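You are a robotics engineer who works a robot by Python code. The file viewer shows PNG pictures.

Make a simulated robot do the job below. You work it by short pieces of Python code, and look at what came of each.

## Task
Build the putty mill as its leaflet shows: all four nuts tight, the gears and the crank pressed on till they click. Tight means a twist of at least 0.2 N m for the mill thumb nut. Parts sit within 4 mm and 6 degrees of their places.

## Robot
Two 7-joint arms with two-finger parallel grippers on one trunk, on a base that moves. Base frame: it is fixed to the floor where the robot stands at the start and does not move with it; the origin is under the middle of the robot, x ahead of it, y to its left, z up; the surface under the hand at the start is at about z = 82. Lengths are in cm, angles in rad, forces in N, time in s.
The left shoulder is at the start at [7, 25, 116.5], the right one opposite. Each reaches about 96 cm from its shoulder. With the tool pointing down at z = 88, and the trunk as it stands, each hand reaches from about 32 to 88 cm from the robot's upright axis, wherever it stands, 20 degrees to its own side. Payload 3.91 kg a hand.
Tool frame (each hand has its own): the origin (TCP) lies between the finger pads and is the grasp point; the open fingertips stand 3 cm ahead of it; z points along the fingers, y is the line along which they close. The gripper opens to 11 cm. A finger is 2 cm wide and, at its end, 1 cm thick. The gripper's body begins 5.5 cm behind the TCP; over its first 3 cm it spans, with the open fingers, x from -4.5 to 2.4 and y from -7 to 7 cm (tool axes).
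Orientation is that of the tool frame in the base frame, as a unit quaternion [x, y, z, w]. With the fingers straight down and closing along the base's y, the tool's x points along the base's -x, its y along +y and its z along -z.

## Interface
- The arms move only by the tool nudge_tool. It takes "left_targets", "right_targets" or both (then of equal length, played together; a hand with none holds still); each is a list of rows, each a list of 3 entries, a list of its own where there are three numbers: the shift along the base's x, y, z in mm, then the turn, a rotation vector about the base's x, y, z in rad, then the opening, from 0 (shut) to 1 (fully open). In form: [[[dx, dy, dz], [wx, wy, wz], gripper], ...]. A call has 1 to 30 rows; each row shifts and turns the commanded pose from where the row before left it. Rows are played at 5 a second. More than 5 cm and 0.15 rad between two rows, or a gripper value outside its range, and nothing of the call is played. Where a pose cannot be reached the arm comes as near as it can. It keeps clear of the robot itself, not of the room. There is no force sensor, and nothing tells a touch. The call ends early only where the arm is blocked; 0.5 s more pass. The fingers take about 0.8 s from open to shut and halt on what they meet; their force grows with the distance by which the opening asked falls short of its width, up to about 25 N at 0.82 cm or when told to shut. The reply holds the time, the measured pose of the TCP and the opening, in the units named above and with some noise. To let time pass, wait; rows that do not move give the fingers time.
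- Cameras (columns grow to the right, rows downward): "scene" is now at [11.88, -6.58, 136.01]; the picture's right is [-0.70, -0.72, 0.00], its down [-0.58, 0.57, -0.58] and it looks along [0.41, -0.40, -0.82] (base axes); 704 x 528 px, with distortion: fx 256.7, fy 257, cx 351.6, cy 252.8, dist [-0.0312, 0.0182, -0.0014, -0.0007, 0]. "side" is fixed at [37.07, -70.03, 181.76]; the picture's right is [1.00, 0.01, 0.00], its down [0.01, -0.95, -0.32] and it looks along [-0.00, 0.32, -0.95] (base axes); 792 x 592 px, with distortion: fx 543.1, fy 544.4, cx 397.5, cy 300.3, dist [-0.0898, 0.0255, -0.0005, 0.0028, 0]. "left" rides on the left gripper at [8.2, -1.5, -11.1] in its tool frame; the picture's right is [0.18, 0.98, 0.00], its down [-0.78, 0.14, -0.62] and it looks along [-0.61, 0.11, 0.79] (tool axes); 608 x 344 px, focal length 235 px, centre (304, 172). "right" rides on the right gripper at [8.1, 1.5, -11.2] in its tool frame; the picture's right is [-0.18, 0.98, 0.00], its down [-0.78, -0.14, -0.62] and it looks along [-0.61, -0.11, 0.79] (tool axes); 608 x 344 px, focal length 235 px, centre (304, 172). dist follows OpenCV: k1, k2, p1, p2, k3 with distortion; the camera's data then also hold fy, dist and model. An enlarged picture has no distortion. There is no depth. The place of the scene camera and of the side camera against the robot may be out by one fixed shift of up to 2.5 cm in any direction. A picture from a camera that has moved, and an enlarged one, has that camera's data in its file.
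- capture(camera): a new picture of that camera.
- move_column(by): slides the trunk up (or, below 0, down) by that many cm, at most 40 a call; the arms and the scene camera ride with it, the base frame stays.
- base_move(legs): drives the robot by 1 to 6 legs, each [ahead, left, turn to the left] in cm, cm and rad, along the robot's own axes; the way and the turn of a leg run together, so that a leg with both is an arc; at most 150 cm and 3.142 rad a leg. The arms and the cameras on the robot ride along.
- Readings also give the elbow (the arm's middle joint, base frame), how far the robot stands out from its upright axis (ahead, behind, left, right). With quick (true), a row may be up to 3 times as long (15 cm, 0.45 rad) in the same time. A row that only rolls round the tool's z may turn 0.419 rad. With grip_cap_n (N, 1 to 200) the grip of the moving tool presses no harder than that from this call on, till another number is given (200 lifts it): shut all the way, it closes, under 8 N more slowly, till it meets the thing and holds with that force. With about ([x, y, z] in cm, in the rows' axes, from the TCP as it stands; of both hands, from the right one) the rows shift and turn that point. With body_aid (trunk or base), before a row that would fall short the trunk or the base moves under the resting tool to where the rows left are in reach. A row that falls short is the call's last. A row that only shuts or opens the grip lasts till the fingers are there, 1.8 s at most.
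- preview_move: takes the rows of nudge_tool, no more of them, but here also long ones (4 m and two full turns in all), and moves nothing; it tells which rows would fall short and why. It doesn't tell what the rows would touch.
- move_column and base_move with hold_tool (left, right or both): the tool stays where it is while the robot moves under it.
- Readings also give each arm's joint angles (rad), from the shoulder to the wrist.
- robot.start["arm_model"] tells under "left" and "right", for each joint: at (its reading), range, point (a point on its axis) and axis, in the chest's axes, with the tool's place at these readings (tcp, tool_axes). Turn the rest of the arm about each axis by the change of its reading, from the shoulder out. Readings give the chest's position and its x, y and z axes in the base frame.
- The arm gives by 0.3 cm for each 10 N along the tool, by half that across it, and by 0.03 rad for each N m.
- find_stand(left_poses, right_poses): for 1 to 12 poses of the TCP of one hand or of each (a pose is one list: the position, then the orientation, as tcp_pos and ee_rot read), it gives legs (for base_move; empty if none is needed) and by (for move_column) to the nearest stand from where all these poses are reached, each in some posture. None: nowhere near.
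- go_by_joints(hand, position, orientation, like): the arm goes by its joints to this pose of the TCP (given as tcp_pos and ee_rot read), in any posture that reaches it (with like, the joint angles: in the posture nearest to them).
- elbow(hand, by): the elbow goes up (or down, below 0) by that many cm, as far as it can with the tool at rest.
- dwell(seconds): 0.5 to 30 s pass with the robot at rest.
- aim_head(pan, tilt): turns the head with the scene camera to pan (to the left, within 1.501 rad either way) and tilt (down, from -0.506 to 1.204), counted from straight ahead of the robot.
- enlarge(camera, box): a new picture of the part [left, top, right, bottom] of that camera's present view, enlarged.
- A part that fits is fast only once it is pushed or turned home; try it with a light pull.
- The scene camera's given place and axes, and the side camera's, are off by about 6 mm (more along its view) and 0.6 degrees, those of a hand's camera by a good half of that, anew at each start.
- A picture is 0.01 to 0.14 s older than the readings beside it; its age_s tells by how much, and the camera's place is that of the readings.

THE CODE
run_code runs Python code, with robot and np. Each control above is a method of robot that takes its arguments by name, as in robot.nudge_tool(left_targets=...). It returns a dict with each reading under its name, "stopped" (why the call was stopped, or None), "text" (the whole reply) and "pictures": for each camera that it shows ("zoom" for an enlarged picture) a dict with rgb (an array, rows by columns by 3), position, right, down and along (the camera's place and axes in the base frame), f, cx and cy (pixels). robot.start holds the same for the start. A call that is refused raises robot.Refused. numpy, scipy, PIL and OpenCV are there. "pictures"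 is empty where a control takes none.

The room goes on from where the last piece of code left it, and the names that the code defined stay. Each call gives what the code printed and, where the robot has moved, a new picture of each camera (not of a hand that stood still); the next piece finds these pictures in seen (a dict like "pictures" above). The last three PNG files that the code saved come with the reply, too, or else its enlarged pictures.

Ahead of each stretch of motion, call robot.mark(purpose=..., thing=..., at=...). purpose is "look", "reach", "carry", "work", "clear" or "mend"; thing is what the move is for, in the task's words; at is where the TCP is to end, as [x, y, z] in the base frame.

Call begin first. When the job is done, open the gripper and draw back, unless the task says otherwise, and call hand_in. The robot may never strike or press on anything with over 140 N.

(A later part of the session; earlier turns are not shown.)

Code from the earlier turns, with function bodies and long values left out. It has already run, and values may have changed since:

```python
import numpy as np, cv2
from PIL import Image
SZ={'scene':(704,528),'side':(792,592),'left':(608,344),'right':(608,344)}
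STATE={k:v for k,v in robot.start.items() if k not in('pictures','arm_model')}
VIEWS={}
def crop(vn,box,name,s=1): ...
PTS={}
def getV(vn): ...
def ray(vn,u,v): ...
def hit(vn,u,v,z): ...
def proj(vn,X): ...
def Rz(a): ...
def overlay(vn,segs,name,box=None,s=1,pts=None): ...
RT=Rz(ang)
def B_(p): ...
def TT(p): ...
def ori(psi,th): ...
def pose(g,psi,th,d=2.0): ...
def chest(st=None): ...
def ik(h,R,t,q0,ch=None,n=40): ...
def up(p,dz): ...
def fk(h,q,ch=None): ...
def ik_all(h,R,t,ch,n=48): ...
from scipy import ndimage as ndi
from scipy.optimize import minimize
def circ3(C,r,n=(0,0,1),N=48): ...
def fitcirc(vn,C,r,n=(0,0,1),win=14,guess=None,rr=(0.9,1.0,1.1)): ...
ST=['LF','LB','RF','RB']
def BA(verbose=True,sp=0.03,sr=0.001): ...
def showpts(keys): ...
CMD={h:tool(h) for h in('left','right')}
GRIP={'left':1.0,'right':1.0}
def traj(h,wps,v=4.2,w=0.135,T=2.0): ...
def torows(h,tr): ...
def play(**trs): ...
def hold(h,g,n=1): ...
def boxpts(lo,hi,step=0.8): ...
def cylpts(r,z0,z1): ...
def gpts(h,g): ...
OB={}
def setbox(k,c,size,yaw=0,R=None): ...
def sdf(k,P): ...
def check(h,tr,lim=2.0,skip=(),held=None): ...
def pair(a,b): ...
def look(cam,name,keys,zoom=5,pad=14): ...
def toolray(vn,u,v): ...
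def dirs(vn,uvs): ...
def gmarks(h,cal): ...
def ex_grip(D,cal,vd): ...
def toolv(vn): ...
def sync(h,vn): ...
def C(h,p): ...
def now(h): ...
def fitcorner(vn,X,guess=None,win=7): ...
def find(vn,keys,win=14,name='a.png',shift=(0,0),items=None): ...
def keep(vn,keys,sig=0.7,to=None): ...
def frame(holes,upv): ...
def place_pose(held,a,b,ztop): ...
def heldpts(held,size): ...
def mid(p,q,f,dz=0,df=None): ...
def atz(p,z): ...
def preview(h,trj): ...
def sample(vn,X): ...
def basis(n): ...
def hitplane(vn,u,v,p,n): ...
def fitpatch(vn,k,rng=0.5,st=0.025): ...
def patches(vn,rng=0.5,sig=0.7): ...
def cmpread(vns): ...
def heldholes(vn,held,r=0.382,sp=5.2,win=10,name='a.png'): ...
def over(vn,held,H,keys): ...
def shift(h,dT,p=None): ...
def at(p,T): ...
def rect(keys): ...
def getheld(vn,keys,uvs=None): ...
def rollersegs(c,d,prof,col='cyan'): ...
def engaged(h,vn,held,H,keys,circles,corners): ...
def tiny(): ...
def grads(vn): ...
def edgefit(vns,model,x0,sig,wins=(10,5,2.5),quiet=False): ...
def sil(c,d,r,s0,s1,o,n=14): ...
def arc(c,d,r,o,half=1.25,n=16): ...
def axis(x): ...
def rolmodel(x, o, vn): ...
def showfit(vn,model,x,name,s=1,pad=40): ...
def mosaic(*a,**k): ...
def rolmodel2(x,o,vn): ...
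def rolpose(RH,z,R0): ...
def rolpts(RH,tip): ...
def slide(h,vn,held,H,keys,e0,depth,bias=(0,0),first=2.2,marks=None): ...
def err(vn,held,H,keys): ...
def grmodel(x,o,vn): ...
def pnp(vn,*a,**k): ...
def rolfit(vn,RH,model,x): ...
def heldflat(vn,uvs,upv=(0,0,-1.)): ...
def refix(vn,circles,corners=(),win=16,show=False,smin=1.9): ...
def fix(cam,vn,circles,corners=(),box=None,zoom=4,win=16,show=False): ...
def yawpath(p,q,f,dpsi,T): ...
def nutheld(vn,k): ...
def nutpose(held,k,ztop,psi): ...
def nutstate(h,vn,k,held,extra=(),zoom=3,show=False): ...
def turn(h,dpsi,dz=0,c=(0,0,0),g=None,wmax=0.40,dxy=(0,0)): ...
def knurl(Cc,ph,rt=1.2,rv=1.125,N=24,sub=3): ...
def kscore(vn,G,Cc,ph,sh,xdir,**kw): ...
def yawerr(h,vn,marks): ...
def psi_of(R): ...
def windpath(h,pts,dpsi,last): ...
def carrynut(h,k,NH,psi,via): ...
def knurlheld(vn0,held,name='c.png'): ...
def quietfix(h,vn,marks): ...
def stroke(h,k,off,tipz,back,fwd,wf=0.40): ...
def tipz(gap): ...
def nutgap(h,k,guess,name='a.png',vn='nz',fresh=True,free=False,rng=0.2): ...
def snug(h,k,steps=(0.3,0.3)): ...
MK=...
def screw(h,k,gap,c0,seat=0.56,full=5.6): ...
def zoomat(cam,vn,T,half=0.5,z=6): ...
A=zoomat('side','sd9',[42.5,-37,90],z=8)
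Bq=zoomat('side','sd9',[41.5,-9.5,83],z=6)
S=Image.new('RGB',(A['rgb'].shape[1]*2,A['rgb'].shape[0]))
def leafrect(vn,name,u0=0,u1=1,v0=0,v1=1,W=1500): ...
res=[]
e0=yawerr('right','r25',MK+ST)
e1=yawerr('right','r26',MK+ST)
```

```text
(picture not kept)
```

```python
setbox('nRF',[39.96,-34.91,94.2],[2.5,2.5,1.1]); sync('right','r26')
ch=chest(); print(np.round(TT(ch[1]),1))
def best(h,p,qref=None,ch=None):
    A=ik_all(h,*p,chest() if ch is None else ch)
    if A is None: return None
    A=A[A[:,-1]>0.02]
    if not len(A): return None
    if qref is not None:
        B=A[A[:,-1]>min(0.2,A[:,-1].max()-0.02)]; i=np.linalg.norm((B[:,:7]-qref)*[1,1,1,1,.7,.7,.3],axis=1).argmin(); return B[i]
    return A[A[:,-1].argmax()]
def clear(h,p,g,skip=()):
    b,f=gpts(h,g); R,t=p; out={}
    for pn,X in(('body',b),('fing',f)):
        X=(X@R.T+t)@RT
        for k in OB:
            if k in skip: continue
            d=sdf(k,X).min()
            if d<2: out[(pn,k)]=round(float(d),2)
    return out
q=np.array(STATE['right_joint angles'])
for ps in(-30,0,30,60,90,120,150,180):
    p=pose([36.7,-9.4,82.9],ps,34,2.3); s=best('right',p,q); print('gK',ps,None if s is None else np.round(s[:7],2),None if s is None else (np.round(TT(s[7:10]),0),round(s[-1],2)),clear('right',p,0.6,['gK','table']))
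for z,th in((91.42,-56),(87.15,-52)):
    p=pose([42.54,-37,z],90,th,2.3); s=best('right',p,q); print('fit',z,np.round(s[:7],2),np.round(TT(s[7:10]),0),round(s[-1],2),clear('right',p,0.41))
for ps in(120,140,160,180,200,220):
    p=pose([76.3,-3.5,82.9],ps,38,2.3); s=best('right',p,q); print('gW',ps,None if s is None else np.round(s[:7],2),None if s is None else (np.round(TT(s[7:10]),0),round(s[-1],2)),clear('right',p,0.6,['gW','table']))
for ps in(195,212):
    p=pose([43.9,-10.8,82.9],ps,34,2.3); s=best('right',p,q); print('crank',ps,None if s is None else np.round(s[:7],2),None if s is None else (np.round(TT(s[7:10]),0),round(s[-1],2)),clear('right',p,0.35,['gK','table']))
```

```text
offset cmd-true mm [ 0.68 -1.25 -5.99] mrad [ 0.2 -5.3 -2.7]
[ -2.4 -14.5 125.9]
gK -30 [ 0.61  0.32 -1.02  1.72  1.28 -1.69  1.74] (array([ 30., -48.,  95.]), np.float64(0.32)) {('body', 'Y1'): 1.95, ('body', 'axG'): 1.62, ('body', 'R1'): 1.7, ('body', 'nLF'): 1.84}
gK 0 [ 0.82  0.25 -1.26  1.57  1.43 -1.79  1.35] (array([ 36., -44., 100.]), np.float64(0.22)) {}
gK 30 [ 1.07  0.15 -1.6   1.48  1.56 -1.79  0.96] (array([ 41., -40., 107.]), np.float64(0.22)) {('body', 'WT'): 1.06}
gK 60 [ 1.27  0.01 -1.9   1.49  1.62 -1.72  0.59] (array([ 44., -34., 113.]), np.float64(0.28)) {('body', 'WT'): 0.91, ('fing', 'crank'): 0.92}
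gK 90 [ 1.32 -0.07 -1.99  1.58  1.45 -1.76  0.26] (array([ 44., -31., 115.]), np.float64(0.25)) {('body', 'WT'): 0.29, ('fing', 'crank'): 1.4}
gK 120 [ 1.38 -0.11 -2.1   1.73  1.25 -1.71 -0.04] (array([ 44., -29., 117.]), np.float64(0.29)) {('body', 'WT'): 0.93}
gK 150 [ 1.29 -0.01 -2.06  1.91  0.86 -1.77 -0.44] (array([ 44., -33., 114.]), np.float64(0.24)) {}
gK 180 [ 0.89  0.26 -1.75  2.07  0.26 -1.8  -1.26] (array([ 37., -44., 101.]), np.float64(0.2)) {}
fit 91.42 [ 0.24  1.28 -0.69  1.99  2.12 -0.85 -1.39] [ 14. -76. 114.] 0.53 {('fing', 'RF'): 0.67, ('fing', 'RB'): 0.68, ('fing', 'Y2'): 0.24, ('fing', 'axG'): 1.64, ('fing', 'R2'): -0.04, ('fing', 'nRB'): 1.35, ('fing', 'nRF'): 1.34}
fit 87.15 [ 0.28  1.23 -0.78  1.94  2.01 -0.83 -1.37] [ 15. -75. 112.] 0.57 {('body', 'BT'): 1.6, ('fing', 'RF'): 0.64, ('fing', 'RB'): 0.65, ('fing', 'G2'): 0.22, ('fing', 'axS'): 1.64, ('fing', 'Y2'): -0.07, ('fing', 'axG'): 1.82}
gW 120 None None {('body', 'wall'): 1.51, ('fing', 'wall'): 1.27}
gW 140 None None {('body', 'rackB'): 1.51, ('fing', 'wall'): 1.9}
gW 160 [ 1.1  -0.2  -1.36  0.6   0.39 -1.2  -1.7 ] (array([ 40., -26., 109.]), np.float64(0.2)) {('body', 'rackB'): 1.51}
gW 180 [ 1.04 -0.04 -1.29  0.85  0.38 -1.08 -2.  ] (array([ 41., -32., 106.]), np.float64(0.36)) {('body', 'rackB'): 1.51}
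gW 200 [ 0.99  0.05 -1.2   0.95  0.5  -0.93 -2.43] (array([ 40., -36., 104.]), np.float64(0.45)) {('body', 'leaf'): -0.19}
gW 220 [ 1.18  0.14 -1.58  0.93  1.06 -0.65 -2.78] (array([ 43., -39., 111.]), np.float64(0.22)) {('body', 'leaf'): -0.18, ('fing', 'wall'): 1.9}
crank 195 [ 0.75  0.42 -1.48  2.03  0.21 -1.53 -1.79] (array([ 33., -51.,  99.]), np.float64(0.47)) {('fing', 'crank'): 0.48}
crank 212 [ 0.76  0.5  -1.46  2.06  0.29 -1.32 -2.07] (array([ 33., -54., 100.]), np.float64(0.45)) {('body', 'LF'): 0.9, ('body', 'axS'): 1.85, ('body', 'Y1'): 0.52, ('body', 'axG'): 1.28, ('body', 'R1'): 0.14, ('body', 'nLF'): 0.62, ('fing', 'crank'): 0.92}
at 344 s; pictures: none, as the robot has not moved
```

```python
def leanpose(c,psi,th,zc,back=0.15):
    R=ori(psi,th); a=np.deg2rad(psi); P=B_([c[0]+back*np.cos(a),c[1]+back*np.sin(a),zc]); return R,P-R@[-1,0,3]
h='right'; gk=TT(PTS['gK']); pg=leanpose(gk,0,34,82.03); print(np.round(TT(pg[1]),2))
p0=CMD[h]; pa=C(h,up(pg,2.6))
W=[(up(p0,3.4),0.33,2.2),(at(mid(p0,pa,0.22),[40.3,-29,101.0]),0.4),(at(mid(p0,pa,0.55),[39.6,-16.5,100.0]),0.55),(at(mid(p0,pa,0.9),[38.2,-9.8,92]),0.58),(pa,0.58,2.5)]
tr=traj(h,W); check(h,tr,lim=2.0); preview(h,tr)
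```

```text
[37.68 -9.37 85.08]
right 17 rows; near: {('fing', 'RF'): (1.45, 0), ('fing', 'RB'): (1.98, 0), ('fing', 'rolG'): (0.78, 0), ('fing', 'R2'): (0.55, 0), ('fing', 'nRB'): (0.93, 0), ('fing', 'nRF'): (0.36, 0), ('fore', 'RF'): (-0.06, 16), ('fore', 'nRF'): (0.35, 16), ('fing', 'gK'): (1.29, 16), ('fore', 'LB'): (1.02, 16), ('fore', 'R2'): (1.52, 16), ('fore', 'LF'): (1.68, 16), ('fore', 'RB'): (1.99, 16), ('fore', 'rolG'): (1.94, 16), ('fore', 'nLB'): (1.5, 16), ('fore', 'nLF'): (1.67, 16), ('fore', 'nRB'): (1.78, 16)} | joint margin 0.13 (7, 1) end q [ 0.82  0.26 -1.23  1.62  1.44 -1.83  1.39]
preview: every row is in reach
at 344 s; pictures: scene, side
```

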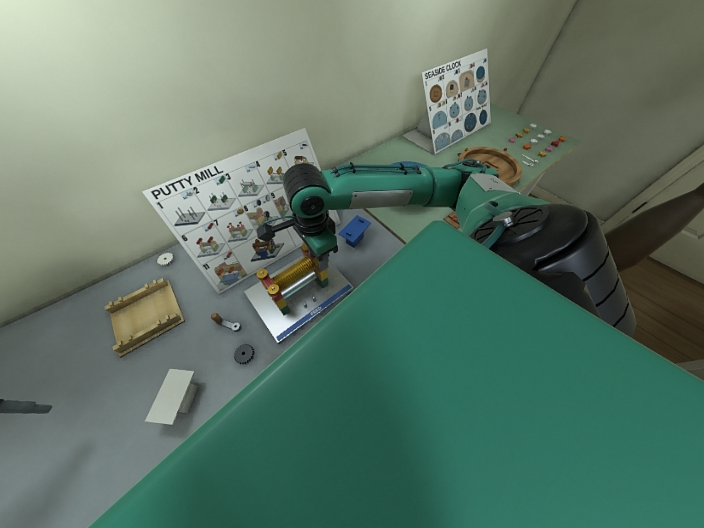

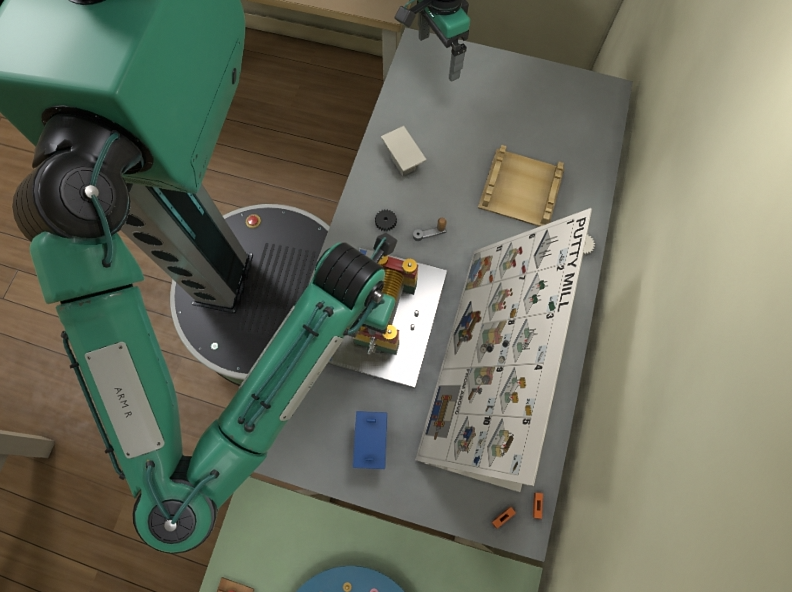

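```python
print([k for k in STATE], np.round(TT(STATE['right_elbow']),1) if 'right_elbow' in STATE else '')
def foreclear(h,q):
    _,_,P,_=fk(h,q); X=np.linspace(P[3],P[5],30)@RT; d={k:sdf(k,X).min()-5.5 for k in OB}; k=min(d,key=d.get); return k,round(float(d[k]),1)
def swivels(h,p,step=1):
    A=ik_all(h,*p,chest(),n=72); A=A[(A[:,-1]>0.05)&(A[:,5]<0)]
    for s in A[::step]: print('  ',np.round(s[:7],2),np.round(TT(s[7:10]),0),'m %.2f'%s[-1],foreclear(h,s[:7]))
for ps,th in((0,34),(0,26),(20,30)):
    print(ps,th); swivels('right',leanpose(gk,ps,th,82.03),2)
gw=TT(PTS['gW']); print('gW'); swivels('right',leanpose(gw,175,38,82.03),2)
ck=TT(PTS['crank']); print('crank'); swivels('right',leanpose(ck,195,30,82.03),2)
```

```text
['stopped', 'text', 't', 'left_tcp_pos', 'left_ee_rot', 'left_gripper_width', 'left_joint angles', 'left_elbow', 'right_tcp_pos', 'right_ee_rot', 'right_gripper_width', 'right_joint angles', 'right_elbow', 'trunk travel left (down, up)', 'robot x, y, heading', 'stands out', 'chest position', 'chest axes', 'head pan, tilt'] [ 25.9 -68.3 107.8]
0 34
   [ 1.7  -0.03 -2.47  1.58  2.57 -0.88  0.95] [ 46. -33. 129.] m 0.10 ('nLB', 7.9)
   [ 1.62  0.06 -2.34  1.58  2.38 -0.96  1.08] [ 46. -36. 126.] m 0.23 ('nLB', 7.5)
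   [ 1.53  0.14 -2.2   1.58  2.2  -1.06  1.18] [ 46. -39. 123.] m 0.36 ('nLB', 6.9)
   [ 1.43  0.2  -2.06  1.58  2.05 -1.17  1.26] [ 46. -42. 119.] m 0.51 ('nLB', 6.0)
   [ 1.31  0.25 -1.9   1.58  1.92 -1.28  1.31] [ 45. -43. 115.] m 0.65 ('LB', 5.0)
   [ 1.19  0.28 -1.75  1.58  1.79 -1.41  1.35] [ 43. -45. 111.] m 0.60 ('LB', 3.7)
   [ 1.07  0.29 -1.58  1.58  1.67 -1.53  1.37] [ 41. -45. 107.] m 0.47 ('LB', 2.4)
   [ 0.95  0.28 -1.42  1.58  1.55 -1.66  1.37] [ 39. -45. 103.] m 0.34 ('LB', 1.0)
   [ 0.83  0.25 -1.26  1.58  1.43 -1.79  1.36] [ 36. -44. 100.] m 0.22 ('RF', -0.7)
   [ 0.71  0.21 -1.11  1.58  1.3  -1.92  1.33] [ 33. -43.  96.] m 0.09 ('nRF', -2.1)
0 26
   [ 1.78 -0.08 -2.51  1.68  2.49 -0.72  1.06] [ 45. -31. 132.] m 0.05 ('nLB', 8.8)
   [ 1.7   0.02 -2.39  1.68  2.28 -0.81  1.2 ] [ 46. -35. 129.] m 0.17 ('nLB', 8.6)
   [ 1.6   0.1  -2.26  1.68  2.1  -0.92  1.3 ] [ 46. -38. 126.] m 0.30 ('nLB', 8.1)
   [ 1.5   0.18 -2.13  1.68  1.95 -1.04  1.37] [ 46. -41. 122.] m 0.44 ('nLB', 7.5)
   [ 1.39  0.24 -1.98  1.68  1.82 -1.17  1.42] [ 45. -43. 118.] m 0.58 ('LB', 6.4)
   [ 1.27  0.28 -1.83  1.68  1.7  -1.3   1.45] [ 44. -45. 114.] m 0.68 ('LB', 5.3)
   [ 1.14  0.3  -1.67  1.68  1.58 -1.44  1.46] [ 42. -46. 109.] m 0.57 ('LB', 4.0)
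   [ 1.01  0.3  -1.51  1.68  1.47 -1.57  1.45] [ 40. -46. 105.] m 0.44 ('LB', 2.7)
   [ 0.88  0.28 -1.35  1.68  1.36 -1.7   1.43] [ 37. -45. 101.] m 0.30 ('RF', 0.9)
   [ 0.76  0.25 -1.2   1.68  1.24 -1.83  1.39] [ 34. -44.  98.] m 0.17 ('RF', -1.0)
20 30
   [ 1.73 -0.13 -2.47  1.57  2.44 -0.95  0.8 ] [ 45. -29. 130.] m 0.09 ('knob', 10.0)
   [ 1.65 -0.04 -2.35  1.57  2.27 -1.04  0.91] [ 46. -32. 128.] m 0.21 ('knob', 10.0)
   [ 1.56  0.04 -2.23  1.57  2.11 -1.14  0.99] [ 46. -35. 124.] m 0.34 ('nLB', 9.6)
   [ 1.46  0.1  -2.09  1.57  1.97 -1.26  1.05] [ 46. -38. 120.] m 0.47 ('nLB', 8.5)
   [ 1.35  0.16 -1.95  1.57  1.84 -1.38  1.1 ] [ 45. -40. 116.] m 0.56 ('LB', 7.1)
   [ 1.24  0.19 -1.8   1.57  1.72 -1.5   1.12] [ 44. -41. 112.] m 0.50 ('LB', 5.5)
   [ 1.12  0.21 -1.65  1.57  1.6  -1.63  1.13] [ 42. -42. 108.] m 0.38 ('LB', 3.9)
   [ 1.    0.21 -1.5   1.57  1.48 -1.76  1.13] [ 40. -42. 104.] m 0.25 ('LB', 2.3)
   [ 0.88  0.19 -1.34  1.57  1.35 -1.88  1.11] [ 37. -42. 101.] m 0.12 ('RF', 0.4)
gW
   [ 1.5  -0.23 -2.49  0.8   1.36 -0.73 -1.51] [ 44. -25. 122.] m 0.07 ('leaf', 2.5)
   [ 1.46 -0.18 -2.34  0.8   1.22 -0.8  -1.54] [ 44. -27. 120.] m 0.22 ('leaf', 2.3)
   [ 1.41 -0.14 -2.19  0.8   1.09 -0.86 -1.58] [ 44. -28. 118.] m 0.26 ('leaf', 2.0)
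   [ 1.35 -0.11 -2.03  0.8   0.96 -0.92 -1.63] [ 44. -29. 116.] m 0.30 ('leaf', 1.8)
   [ 1.29 -0.08 -1.87  0.8   0.83 -0.98 -1.68] [ 44. -30. 114.] m 0.32 ('leaf', 1.7)
   [ 1.23 -0.07 -1.72  0.8   0.7  -1.03 -1.74] [ 43. -31. 112.] m 0.34 ('leaf', 1.6)
   [ 1.16 -0.06 -1.56  0.8   0.58 -1.07 -1.81] [ 42. -31. 110.] m 0.34 ('leaf', 1.5)
   [ 1.1  -0.07 -1.4   0.8   0.45 -1.1  -1.88] [ 41. -31. 108.] m 0.33 ('leaf', 1.5)
   [ 1.03 -0.08 -1.25  0.8   0.32 -1.13 -1.95] [ 40. -31. 106.] m 0.32 ('leaf', 1.5)
   [ 0.97 -0.11 -1.09  0.8   0.19 -1.15 -2.02] [ 39. -30. 104.] m 0.29 ('leaf', 1.6)
   [ 0.92 -0.14 -0.93  0.8   0.07 -1.16 -2.1 ] [ 37. -29. 103.] m 0.26 ('LB', 1.4)
   [ 0.87 -0.19 -0.78  0.8  -0.06 -1.16 -2.18] [ 36. -27. 102.] m 0.21 ('LF', 0.7)
   [ 0.82 -0.24 -0.63  0.8  -0.19 -1.15 -2.25] [ 35. -26. 101.] m 0.16 ('LF', -0.0)
   [ 0.79 -0.29 -0.48  0.8  -0.32 -1.13 -2.33] [ 33. -24. 100.] m 0.11 ('LF', 0.1)
crank
   [ 1.73 -0.01 -2.47  2.01  0.66 -0.98 -0.81] [ 46. -34. 130.] m 0.09 ('nLF', 6.1)
   [ 1.63  0.09 -2.37  2.01  0.65 -1.08 -0.95] [ 46. -38. 127.] m 0.20 ('nLF', 5.9)
   [ 1.53  0.19 -2.25  2.01  0.62 -1.17 -1.08] [ 46. -41. 123.] m 0.31 ('nLF', 5.6)
   [ 1.41  0.27 -2.12  2.01  0.59 -1.25 -1.22] [ 45. -44. 118.] m 0.44 ('nLF', 5.0)
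   [ 1.28  0.34 -1.98  2.01  0.54 -1.34 -1.35] [ 44. -47. 114.] m 0.50 ('nLF', 4.4)
   [ 1.13  0.38 -1.83  2.01  0.48 -1.41 -1.49] [ 41. -49. 109.] m 0.50 ('LF', 3.7)
   [ 0.98  0.41 -1.67  2.01  0.41 -1.48 -1.63] [ 38. -50. 105.] m 0.50 ('nLF', 3.0)
   [ 0.83  0.41 -1.5   2.01  0.34 -1.53 -1.77] [ 35. -50. 100.] m 0.48 ('nRF', 2.0)
   [ 0.67  0.39 -1.34  2.01  0.25 -1.58 -1.92] [ 31. -50.  97.] m 0.43 ('nRF', 2.0)
   [ 0.53  0.35 -1.19  2.01  0.17 -1.61 -2.06] [ 27. -49.  93.] m 0.40 ('nLF', 2.5)
   [ 0.39  0.29 -1.05  2.01  0.07 -1.63 -2.22] [ 23. -47.  90.] m 0.38 ('nLF', 2.9)
   [ 0.27  0.21 -0.91  2.01 -0.02 -1.63 -2.37] [ 19. -44.  88.] m 0.38 ('nLF', 3.5)
   [ 0.16  0.11 -0.8   2.01 -0.11 -1.62 -2.52] [ 14. -41.  87.] m 0.39 ('nLF', 4.2)
   [ 0.07  0.01 -0.69  2.01 -0.2  -1.6  -2.67] [ 10. -38.  86.] m 0.33 ('nLF', 4.9)
   [-0.02 -0.11 -0.59  2.01 -0.29 -1.56 -2.82] [  7. -33.  86.] m 0.18 ('nLF', 5.5)
at 344 s; pictures: none, as the robot has not moved
```

```python
pg=leanpose(gk,12,30,82.03); print(clear(h,pg,0.58,['table']))
p0=CMD[h]; pa=C(h,up(pg,8))
W=[(up(p0,3.4),0.33,2.2),(at(mid(p0,pa,0.22),[40.3,-29,101.0]),0.4),(at(mid(p0,pa,0.6),[39.3,-16.0,100.0]),0.55),(at(mid(p0,pa,0.9),[37.8,-9.8,96]),0.58),(pa,0.58,2.5)]
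tr=traj(h,W); check(h,tr,lim=2.5)
robot.mark(purpose='reach',thing='black gear',at=[float(x) for x in pg[1]])
play(right=tr); print('elbow',np.round(TT(STATE['right_elbow']),1),foreclear(h,np.array(STATE['right_joint angles'])))
```

```text
{('fing', 'gK'): 0.58}
right 18 rows; near: {('fing', 'RF'): (1.45, 0), ('fing', 'RB'): (1.97, 0), ('fing', 'rolG'): (0.77, 0), ('fing', 'axG'): (2.11, 0), ('fing', 'R2'): (0.53, 0), ('fing', 'nRB'): (0.93, 0), ('fing', 'nRF'): (0.36, 0), ('fing', 'LF'): (2.28, 7)} | joint margin 0.10 (6, 15) end q [ 0.95  0.24 -1.28  1.7   1.49 -1.91  1.34]
t 348.3 right tcpT [37.39 -9.54 93.22] err mm [-1.21 -2.03  6.91] mrad [-3.5  2.9  2.2] w 6.26 q [ 1.09  0.27 -1.43  1.72  1.62 -1.78  1.36] chest z 126.01
elbow [ 41.5 -44.2 108. ] ('RB', 7.9)
at 348 s; pictures: scene, right, side
```

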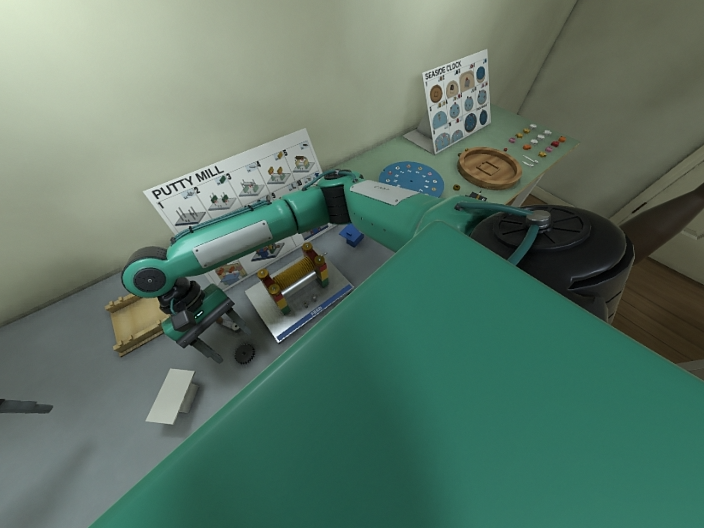

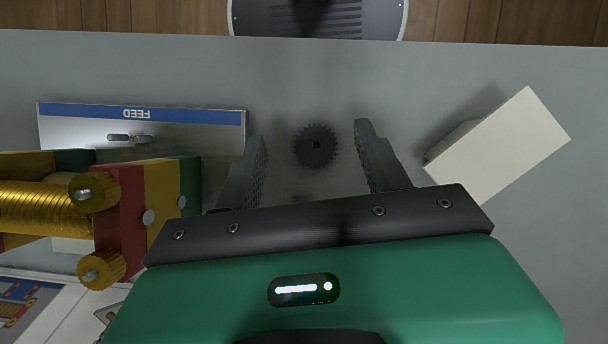

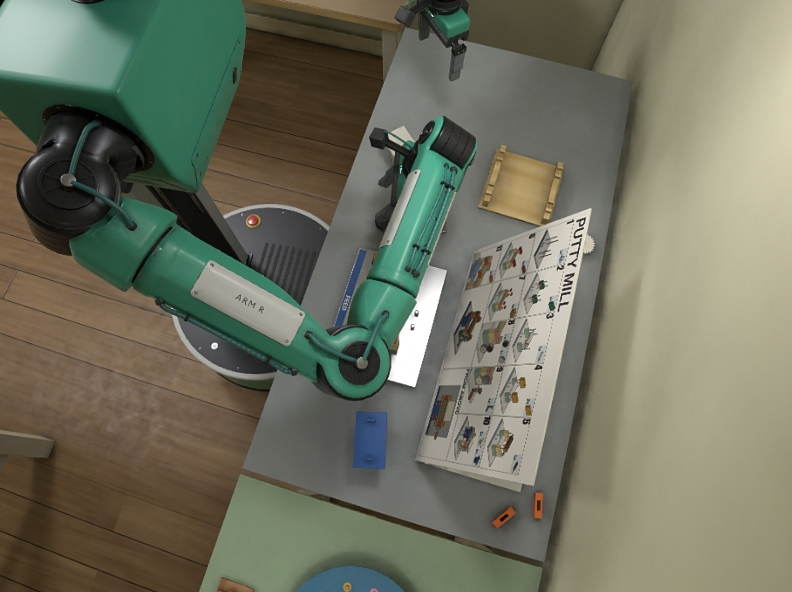

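```python
fix(h,'r27',MK+ST+['gK'],['Sb','Sd','WTa','WTb','WTc','WTd'],box=[0,0,608,230],zoom=4,win=16,show=True); sync(h,'r27')
F=fitcirc('r27',PTS['gK'],0.42,win=8); print('gear hole',np.round(TT(hit('r27',*F['uv'],83.0)),2),F['r'],F['score'])
u,v=proj('r27',PTS['gK']); crop('r27',(int(u-130),int(v-130),int(u+130),int(v+130)),'a.png',3)
tr=traj(h,[(C(h,up(pg,0)),0.52,2.5)]); check(h,tr,lim=4,skip=['table'])
```

```text
r27 pnp 5 pts, median err 0.66 [] [ 0.4 -2.4 -0.1] [ 4.4  0.2 -0.3]
    ['FEED', 'PF2', 'LF', 'gK', 'Sd']
offset cmd-true mm [ 0.18  0.34 -6.07] mrad [-0.9 -4.4  1. ]
gear hole [36.67 -9.36 83.  ] 0.3953573321504456 5.714034443254387
right 5 rows; near: {('fing', 'gK'): (0.26, 4), ('fing', 'plate'): (3.3, 3), ('fore', 'LB'): (1.67, 4), ('body', 'WT'): (2.64, 4), ('body', 'knob'): (2.73, 4), ('fore', 'LF'): (2.49, 4), ('fore', 'RF'): (2.91, 4), ('fore', 'RB'): (3.49, 4), ('fore', 'nLB'): (2.11, 4), ('fore', 'nLF'): (2.61, 4), ('fore', 'nRF'): (3.32, 4), ('fing', 'crank'): (3.53, 4), ('fore', 'rolG'): (3.71, 4), ('fore', 'R1'): (3.28, 4), ('fore', 'nRB'): (3.55, 4)} | joint margin 0.25 (6, 0) end q [ 0.98  0.25 -1.49  1.59  1.49 -1.69  1.23]
at 348 s; pictures: t.png, b.png, a.png
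```

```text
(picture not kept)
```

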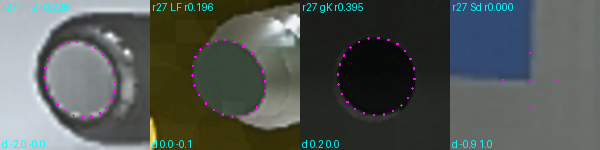

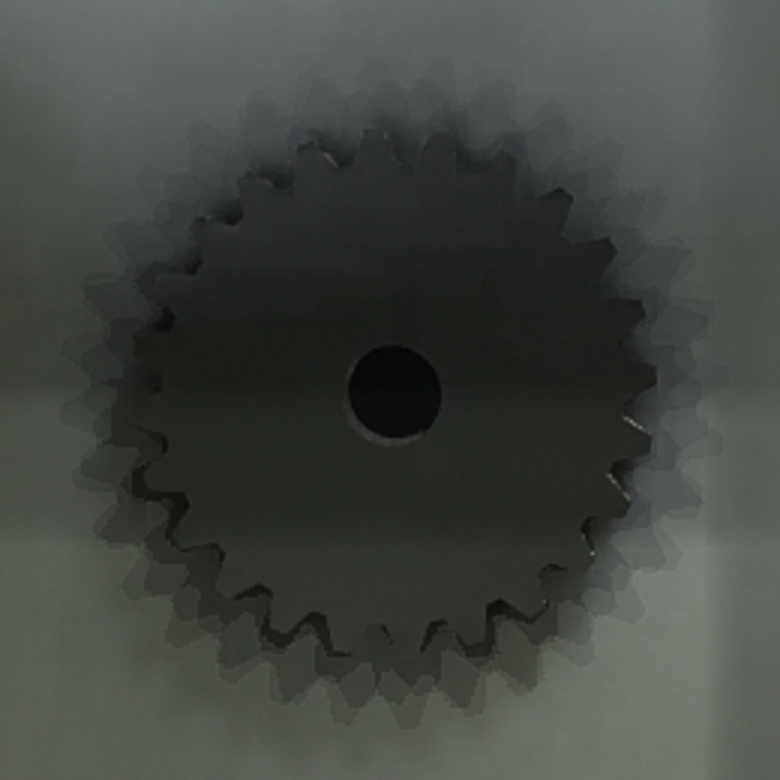

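```python
def gearoutline(c,a,b,ph,ro=2.27,ri=1.93,N=24):
    t=[];r=[]
    for i in range(N):
        for dt,rr in((-0.30,ri),(-0.13,ro),(0.13,ro),(0.30,ri)): t.append(ph+(i+dt)*2*np.pi/N); r.append(rr)
    t=np.array(t+t[:1]); r=np.array(r+r[:1]); return c+r[:,None]*(np.cos(t)[:,None]*a+np.sin(t)[:,None]*b)
def toothphase(vn,c,a,b,sign,rs=(2.08,2.14,2.2),t0=0,t1=2*np.pi,N=24):
    t=np.linspace(t0,t1,int((t1-t0)/(2*np.pi)*N*20),endpoint=False); z=0
    for r in rs:
        g=sample(vn,(c+r*(np.cos(t)[:,None]*a+np.sin(t)[:,None]*b))[None])[0]; g=g-ndi.uniform_filter1d(g,20,mode='nearest'); z=z+(sign*np.tanh(g/3)*np.exp(1j*N*t)).mean()
    return np.angle(z)/N,abs(z)/len(rs)
ex,ey,ez=B_([1,0,0]),B_([0,1,0]),np.array([0,0,1.])
ph,amp=toothphase('r27',PTS['gK'],ex,ey,-1); print(np.rad2deg(ph),amp)
overlay('r27',[(gearoutline(PTS['gK'],ex,ey,ph),'magenta')],'a.png',box=(u-130,v-130,u+130,v+130),s=3)
```

```text
3.179239617367269 0.10122373788613497
at 348 s; pictures: a.png
```

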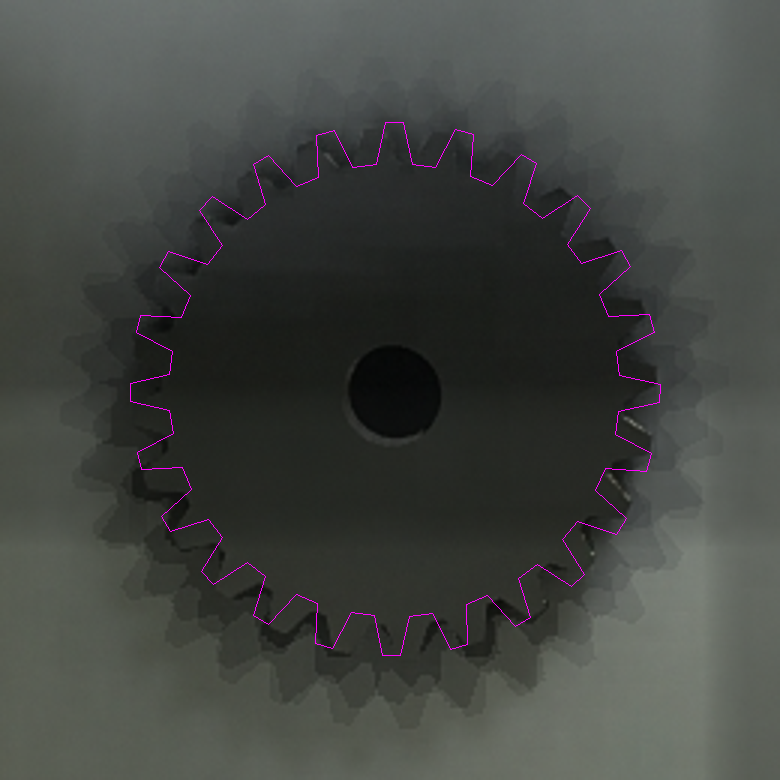

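```python
pg=leanpose(gk,15,30,82.03)
tr=traj(h,[(C(h,up(pg,1.6)),0.53,2.5)]); play(right=tr)
print('elbow',np.round(TT(STATE['right_elbow']),1),foreclear(h,np.array(STATE['right_joint angles'])))
fix(h,'r28',MK+ST,['Sb','Sd','WTa','WTb','WTc','WTd'],box=[0,0,608,230],zoom=4,win=16); sync(h,'r28')
def dense(L,step=0.06):
    out=[];T=[]
    for a,b in zip(L[:-1],L[1:]):
        n=max(1,int(np.linalg.norm(b-a)/step)); 
        for f in (np.arange(n)+.5)/n: out.append(a+(b-a)*f); T.append((b-a)/np.linalg.norm(b-a))
    return np.array(out),np.array(T)
def gradimg(vn):
    V,_=getV(vn)
    if 'gx' not in V:
        g=np.log(V['rgb'].astype(np.float32).mean(2)+15)*40; V['gx']=ndi.gaussian_filter(g,0.9,order=(0,1)); V['gy']=ndi.gaussian_filter(g,0.9,order=(1,0))
    return V['gx'],V['gy']
def escore(vn,X,T):
    gx,gy=gradimg(vn); U=proj(vn,X); D=proj(vn,X+0.01*T)-U; D/=np.linalg.norm(D,axis=1)[:,None]
    g=ndi.map_coordinates(gx,U.T[::-1],order=1)*D[:,1]-ndi.map_coordinates(gy,U.T[::-1],order=1)*D[:,0]; return np.sqrt(np.abs(g)+0.05)
def gearfit(vn,c,a,b,rng=0.12,name=None,mask=None,ro=2.24,ri=1.97,scale=True,ph0=None):
    def S(x):
        X,T=dense(gearoutline(c+a*x[0]+b*x[1],a,b,x[2],ro*x[3],ri*x[3])); s=escore(vn,X,T)
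        return s.mean() if mask is None else s[mask(X)].mean()
    g=np.arange(-rng,rng+1e-6,0.04); phs=np.deg2rad(np.arange(0,15,1.25)) if ph0 is None else ph0+np.deg2rad([-1.25,0,1.25])
    x=np.array(max(((S([i,j,p,1]),[i,j,p,1]) for i in g for j in g for p in phs))[1])
    o=minimize(lambda x:-S(x),x,method='Nelder-Mead',options=dict(initial_simplex=np.vstack([x,x+np.diag([.02,.02,.01,.01 if scale else 1e-6])]),xatol=1e-3,fatol=1e-4)); x=o.x
    cc=c+a*x[0]+b*x[1]; print(vn,'gear d mm',np.round(x[:2]*10,2),'phase %.1f scale %.3f score %.2f'%(np.rad2deg(x[2]),x[3],-o.fun))
    if name:
        L=gearoutline(cc,a,b,x[2],ro*x[3],ri*x[3]); U=proj(vn,L); bx=(*(U.min(0)-25),*(U.max(0)+25)); overlay(vn,[(L,'magenta'),(circ3(cc,0.42,np.cross(a,b)),'cyan')],name,box=bx,s=800/(bx[2]-bx[0]))
    return cc,x[2],x[3]
cc,ph,sc=gearfit('r28',PTS['gK'],ex,ey,name='a.png'); print(np.round(TT(cc),2),'true tool',np.round(TT(toolv('r28')[1]),2),'target',np.round(TT(pg[1]),2))
```

```text
t 349.7 right tcpT [37.36 -9.11 86.73] err mm [-0.93  0.24  6.09] mrad [-2.9  3.7 -0. ] w 5.91 q [ 1.03  0.24 -1.51  1.63  1.53 -1.72  1.23] chest z 126.01
elbow [ 40.4 -43.5 105.6] ('LB', 3.7)
r28 pnp 2 pts, median err 0.05 [] [ 0.5 -0.3 -0.6] [ 0.9 -1.   0.2]
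    ['FEED', 'Sd']
offset cmd-true mm [ 0.9  -0.84 -5.8 ] mrad [ 1.4 -2.6  1.9]
r28 gear d mm [-0.18 -0.1 ] phase 7.5 scale 1.008 score 1.68
[36.66 -9.38 83.  ] true tool [37.36 -9.05 86.7 ] target [37.44 -9.17 85.13]
at 350 s; pictures: scene, right, side, t.png, a.png
```

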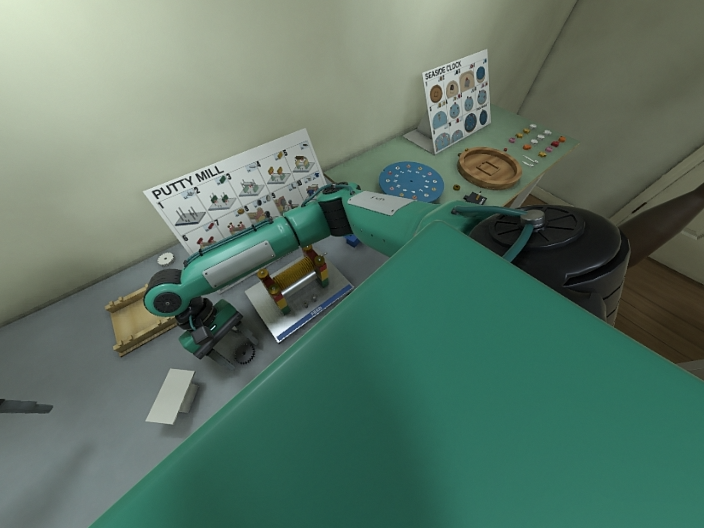

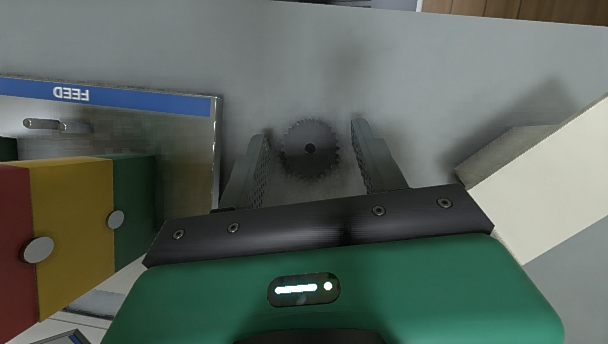

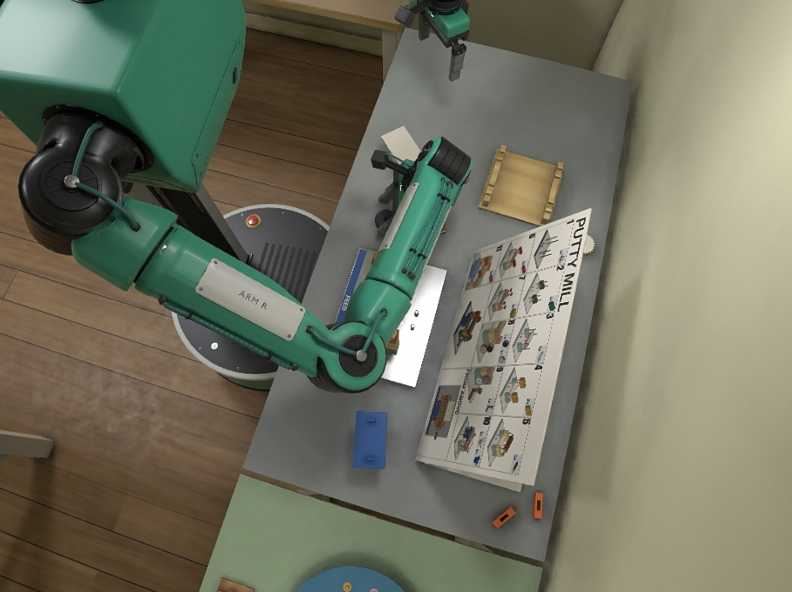

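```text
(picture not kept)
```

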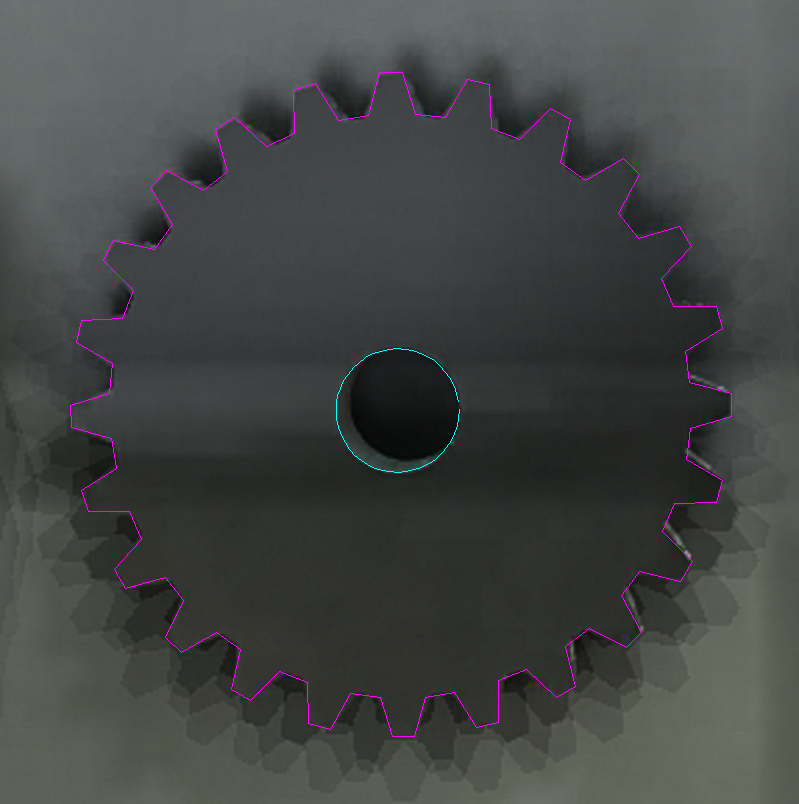

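```python
GRO,GRI=2.24*1.008,1.97*1.008
pg=leanpose(TT(cc),15,30,82.03)
play(right=traj(h,[(C(h,pg),0.47,0.8)],T=1.5)+[(*C(h,pg),0.0)])
fix(h,'r29',MK+ST,['Sb','Sd'],box=[0,0,608,230],zoom=4,win=16); sync(h,'r29')
cg,ph,sc=gearfit('r29',cc,ex,ey,name='a.png',ro=GRO,ri=GRI,ph0=ph); R,t=toolv('r29'); print(np.round(TT(cg),2),'true tool',np.round(TT(t),2),'target',np.round(TT(pg[1]),2),'corner z',(t+R@[-1,0,3])[2])
```

```text
t 351.9 right tcpT [37.51 -9.29 85.19] err mm [ 0.04 -0.24  6.42] mrad [-0.7 -1.4  4.4] w 4.09 q [ 1.01  0.24 -1.52  1.61  1.51 -1.7   1.2 ] chest z 126.01
r29 pnp 2 pts, median err 0.02 [] [ 0.8 -1.1  0.4] [-1.5 -0.8  0.6]
    ['FEED', 'Sd']
offset cmd-true mm [ 0.35 -0.41 -5.77] mrad [ 3.2  1.1 -4.7]
r29 gear d mm [ 0.14 -0.91] phase 7.5 scale 0.999 score 1.66
[36.67 -9.47 83.  ] true tool [37.47 -9.22 85.12] target [37.42 -9.18 85.13] corner z 82.0243892433854
at 352 s; pictures: scene, right, side, t.png, a.png
```

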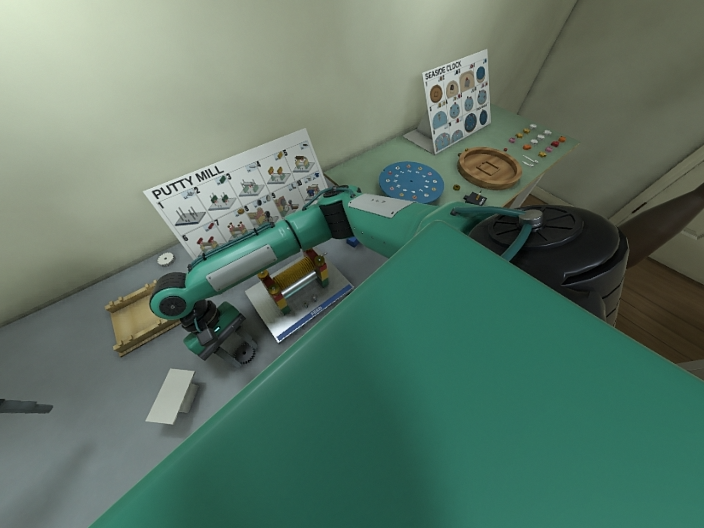

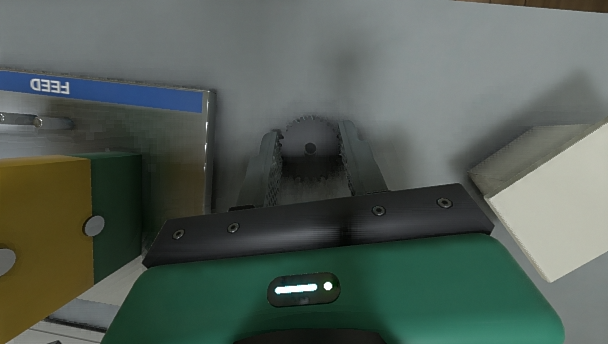

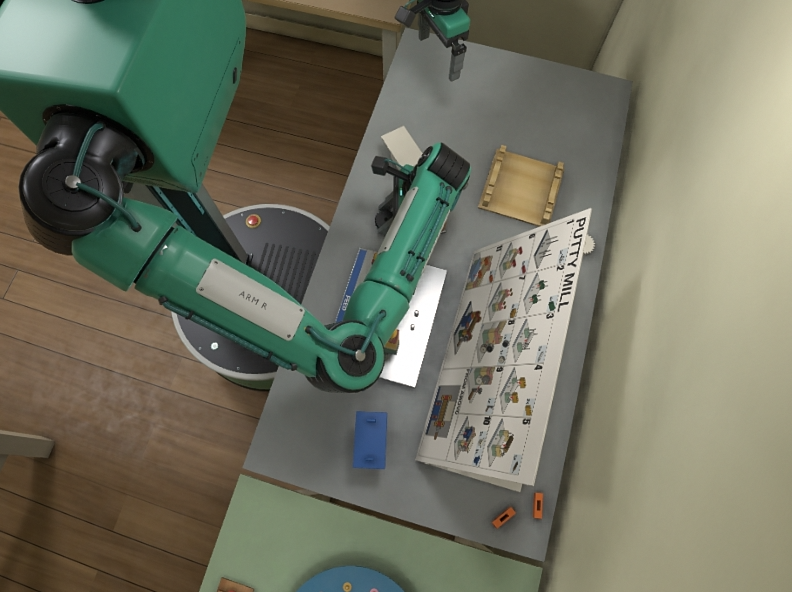

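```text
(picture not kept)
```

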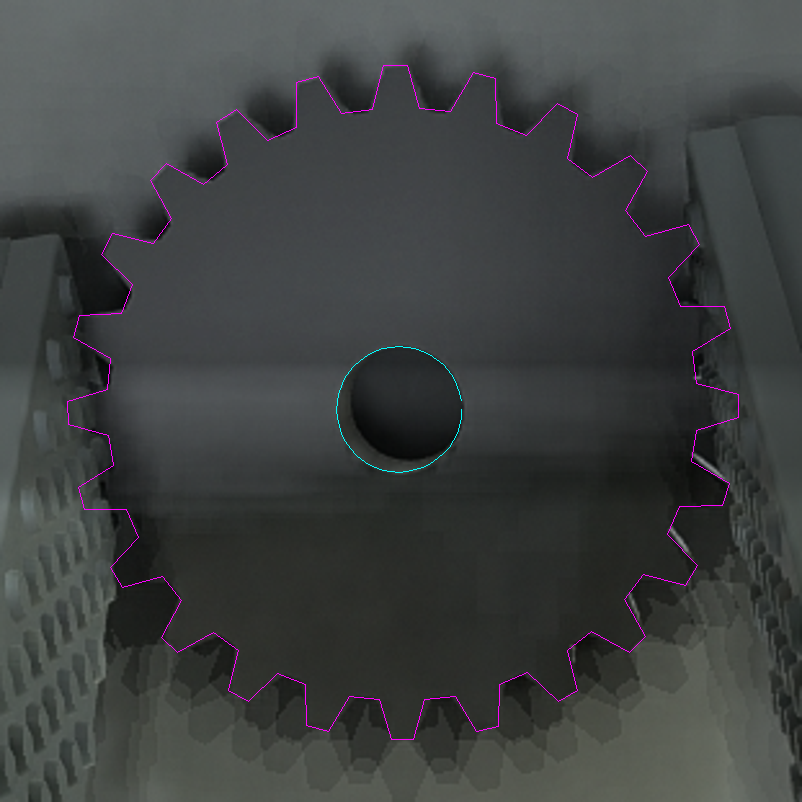

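```python
def mkheld(vn,c,ph,psi):
    R,t=toolv(vn); a=np.deg2rad(psi); d=B_([np.cos(a),np.sin(a),0]); yy=R[:,1].copy(); yy[2]=0; yy/=np.linalg.norm(yy); d=np.cross(yy,ez); d*=np.sign(d@B_([np.cos(a),np.sin(a),0]))
    F=np.stack([d,np.cross(ez,d),ez],1); a0=np.arctan2(TT(d)[1],TT(d)[0])
    return dict(c=R.T@(c-t),F=R.T@F,ph=ph-a0)
HG=mkheld('r29',cg,ph,15); print(np.round(HG['c'],3),np.round(HG['F'],3),np.rad2deg(HG['ph']))
FW=np.stack([ez,np.cross(-ey,ez),-ey],1)   # part axes on the axle: lean direction up, top face outward
def axpose(H,X,Yin,Z,roll=0,th=1.2):
    Fw=FW@Rz(roll); R=Fw@H['F'].T; return R,B_([X,Yin-th,Z])-R@H['c']
def gearpts(H): return (cylpts(2.26,-1.2,0.01)@H['F'].T+H['c'],)[0]
OB.pop('gK',None)
p0=CMD[h]; pa=C(h,axpose(HG,42.54,-40.6,95.0)); print(np.round(TT(pa[1]),2))
W=[(up(p0,3),0,2.0),(at(mid(p0,pa,0.08),[38,-10.5,97]),0),(at(mid(p0,pa,0.25),[39.5,-17,103]),0),(at(mid(p0,pa,0.62),[41.5,-33,103]),0),(at(mid(p0,pa,0.9),[42.5,-43,100.5]),0),(pa,0,2.2)]
tr=traj(h,W); check(h,tr,lim=3,held=gearpts(HG)); preview(h,tr)
```

```text
[-0.329 -0.025  2.257] [[-0.868  0.001  0.497]
 [ 0.     1.    -0.003]
 [-0.497 -0.002 -0.868]] -7.888079224908301
[ 42.54 -43.96  95.26]
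right 20 rows; near: {('body', 'WT'): (2.81, 0), ('body', 'knob'): (2.96, 0), ('fing', 'table'): (0.14, 0), ('fore', 'LB'): (2.35, 0), ('fore', 'nLB'): (2.79, 0), ('held', 'table'): (-0.09, 0), ('held', 'RF'): (2.99, 13), ('held', 'axG'): (1.94, 19)} | joint margin 0.23 (4, 11) end q [ 0.53  1.45 -1.05  1.92  2.53 -0.86 -1.74]
preview: every row is in reach
at 352 s; pictures: scene, side
```

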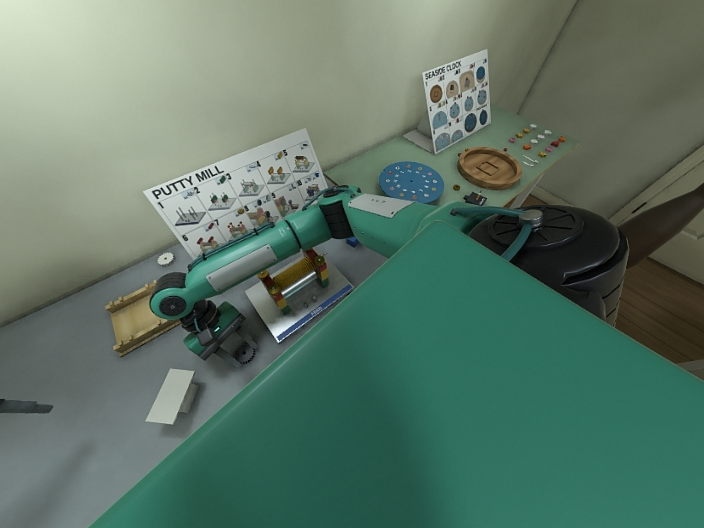

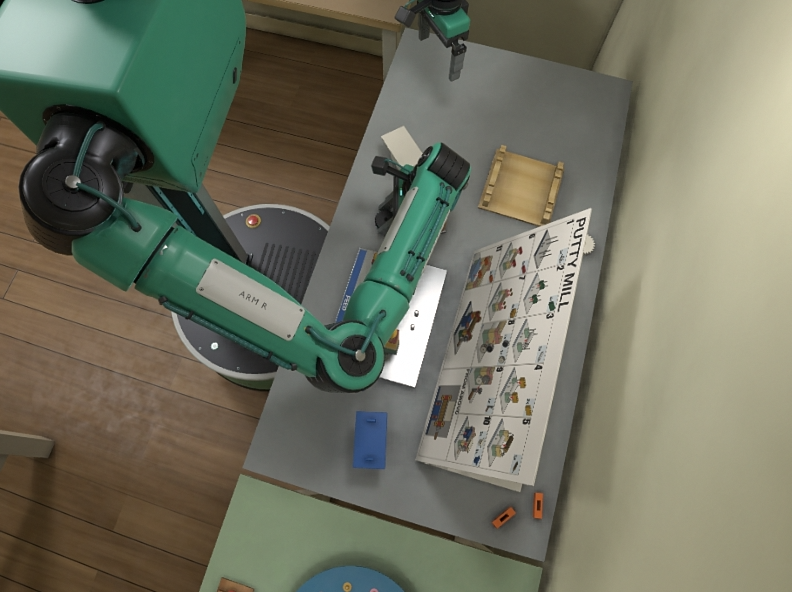

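```python
V=mosaic('scene',None,2,'h9'); Image.fromarray(V['rgb']).save('a.png')
V=mosaic('side',None,1.5,'sd10'); Image.fromarray(V['rgb']).save('b.png')
q_,_=ik(h,*pa,[0.53,1.45,-1.05,1.92,2.53,-0.86,-1.74]); E=fk(h,q_)[2][3]; print(np.round(E,1),np.round(TT(E),1),proj('h9',E),proj('sd10',E),np.round(ray('h9',0,0)[0],1))
overlay('h9',[],'a.png',pts={'elbow':E}); overlay('sd10',[],'b.png',pts={'elbow':E})
```

```text
[ -6.6 -78.2 121.2] [ 13.8 -77.3 121.2] [1170.02   281.611] [  1.676 829.341] [  3.7 -20.2 145.8]
at 352 s; pictures: t.png, a.png, b.png
```

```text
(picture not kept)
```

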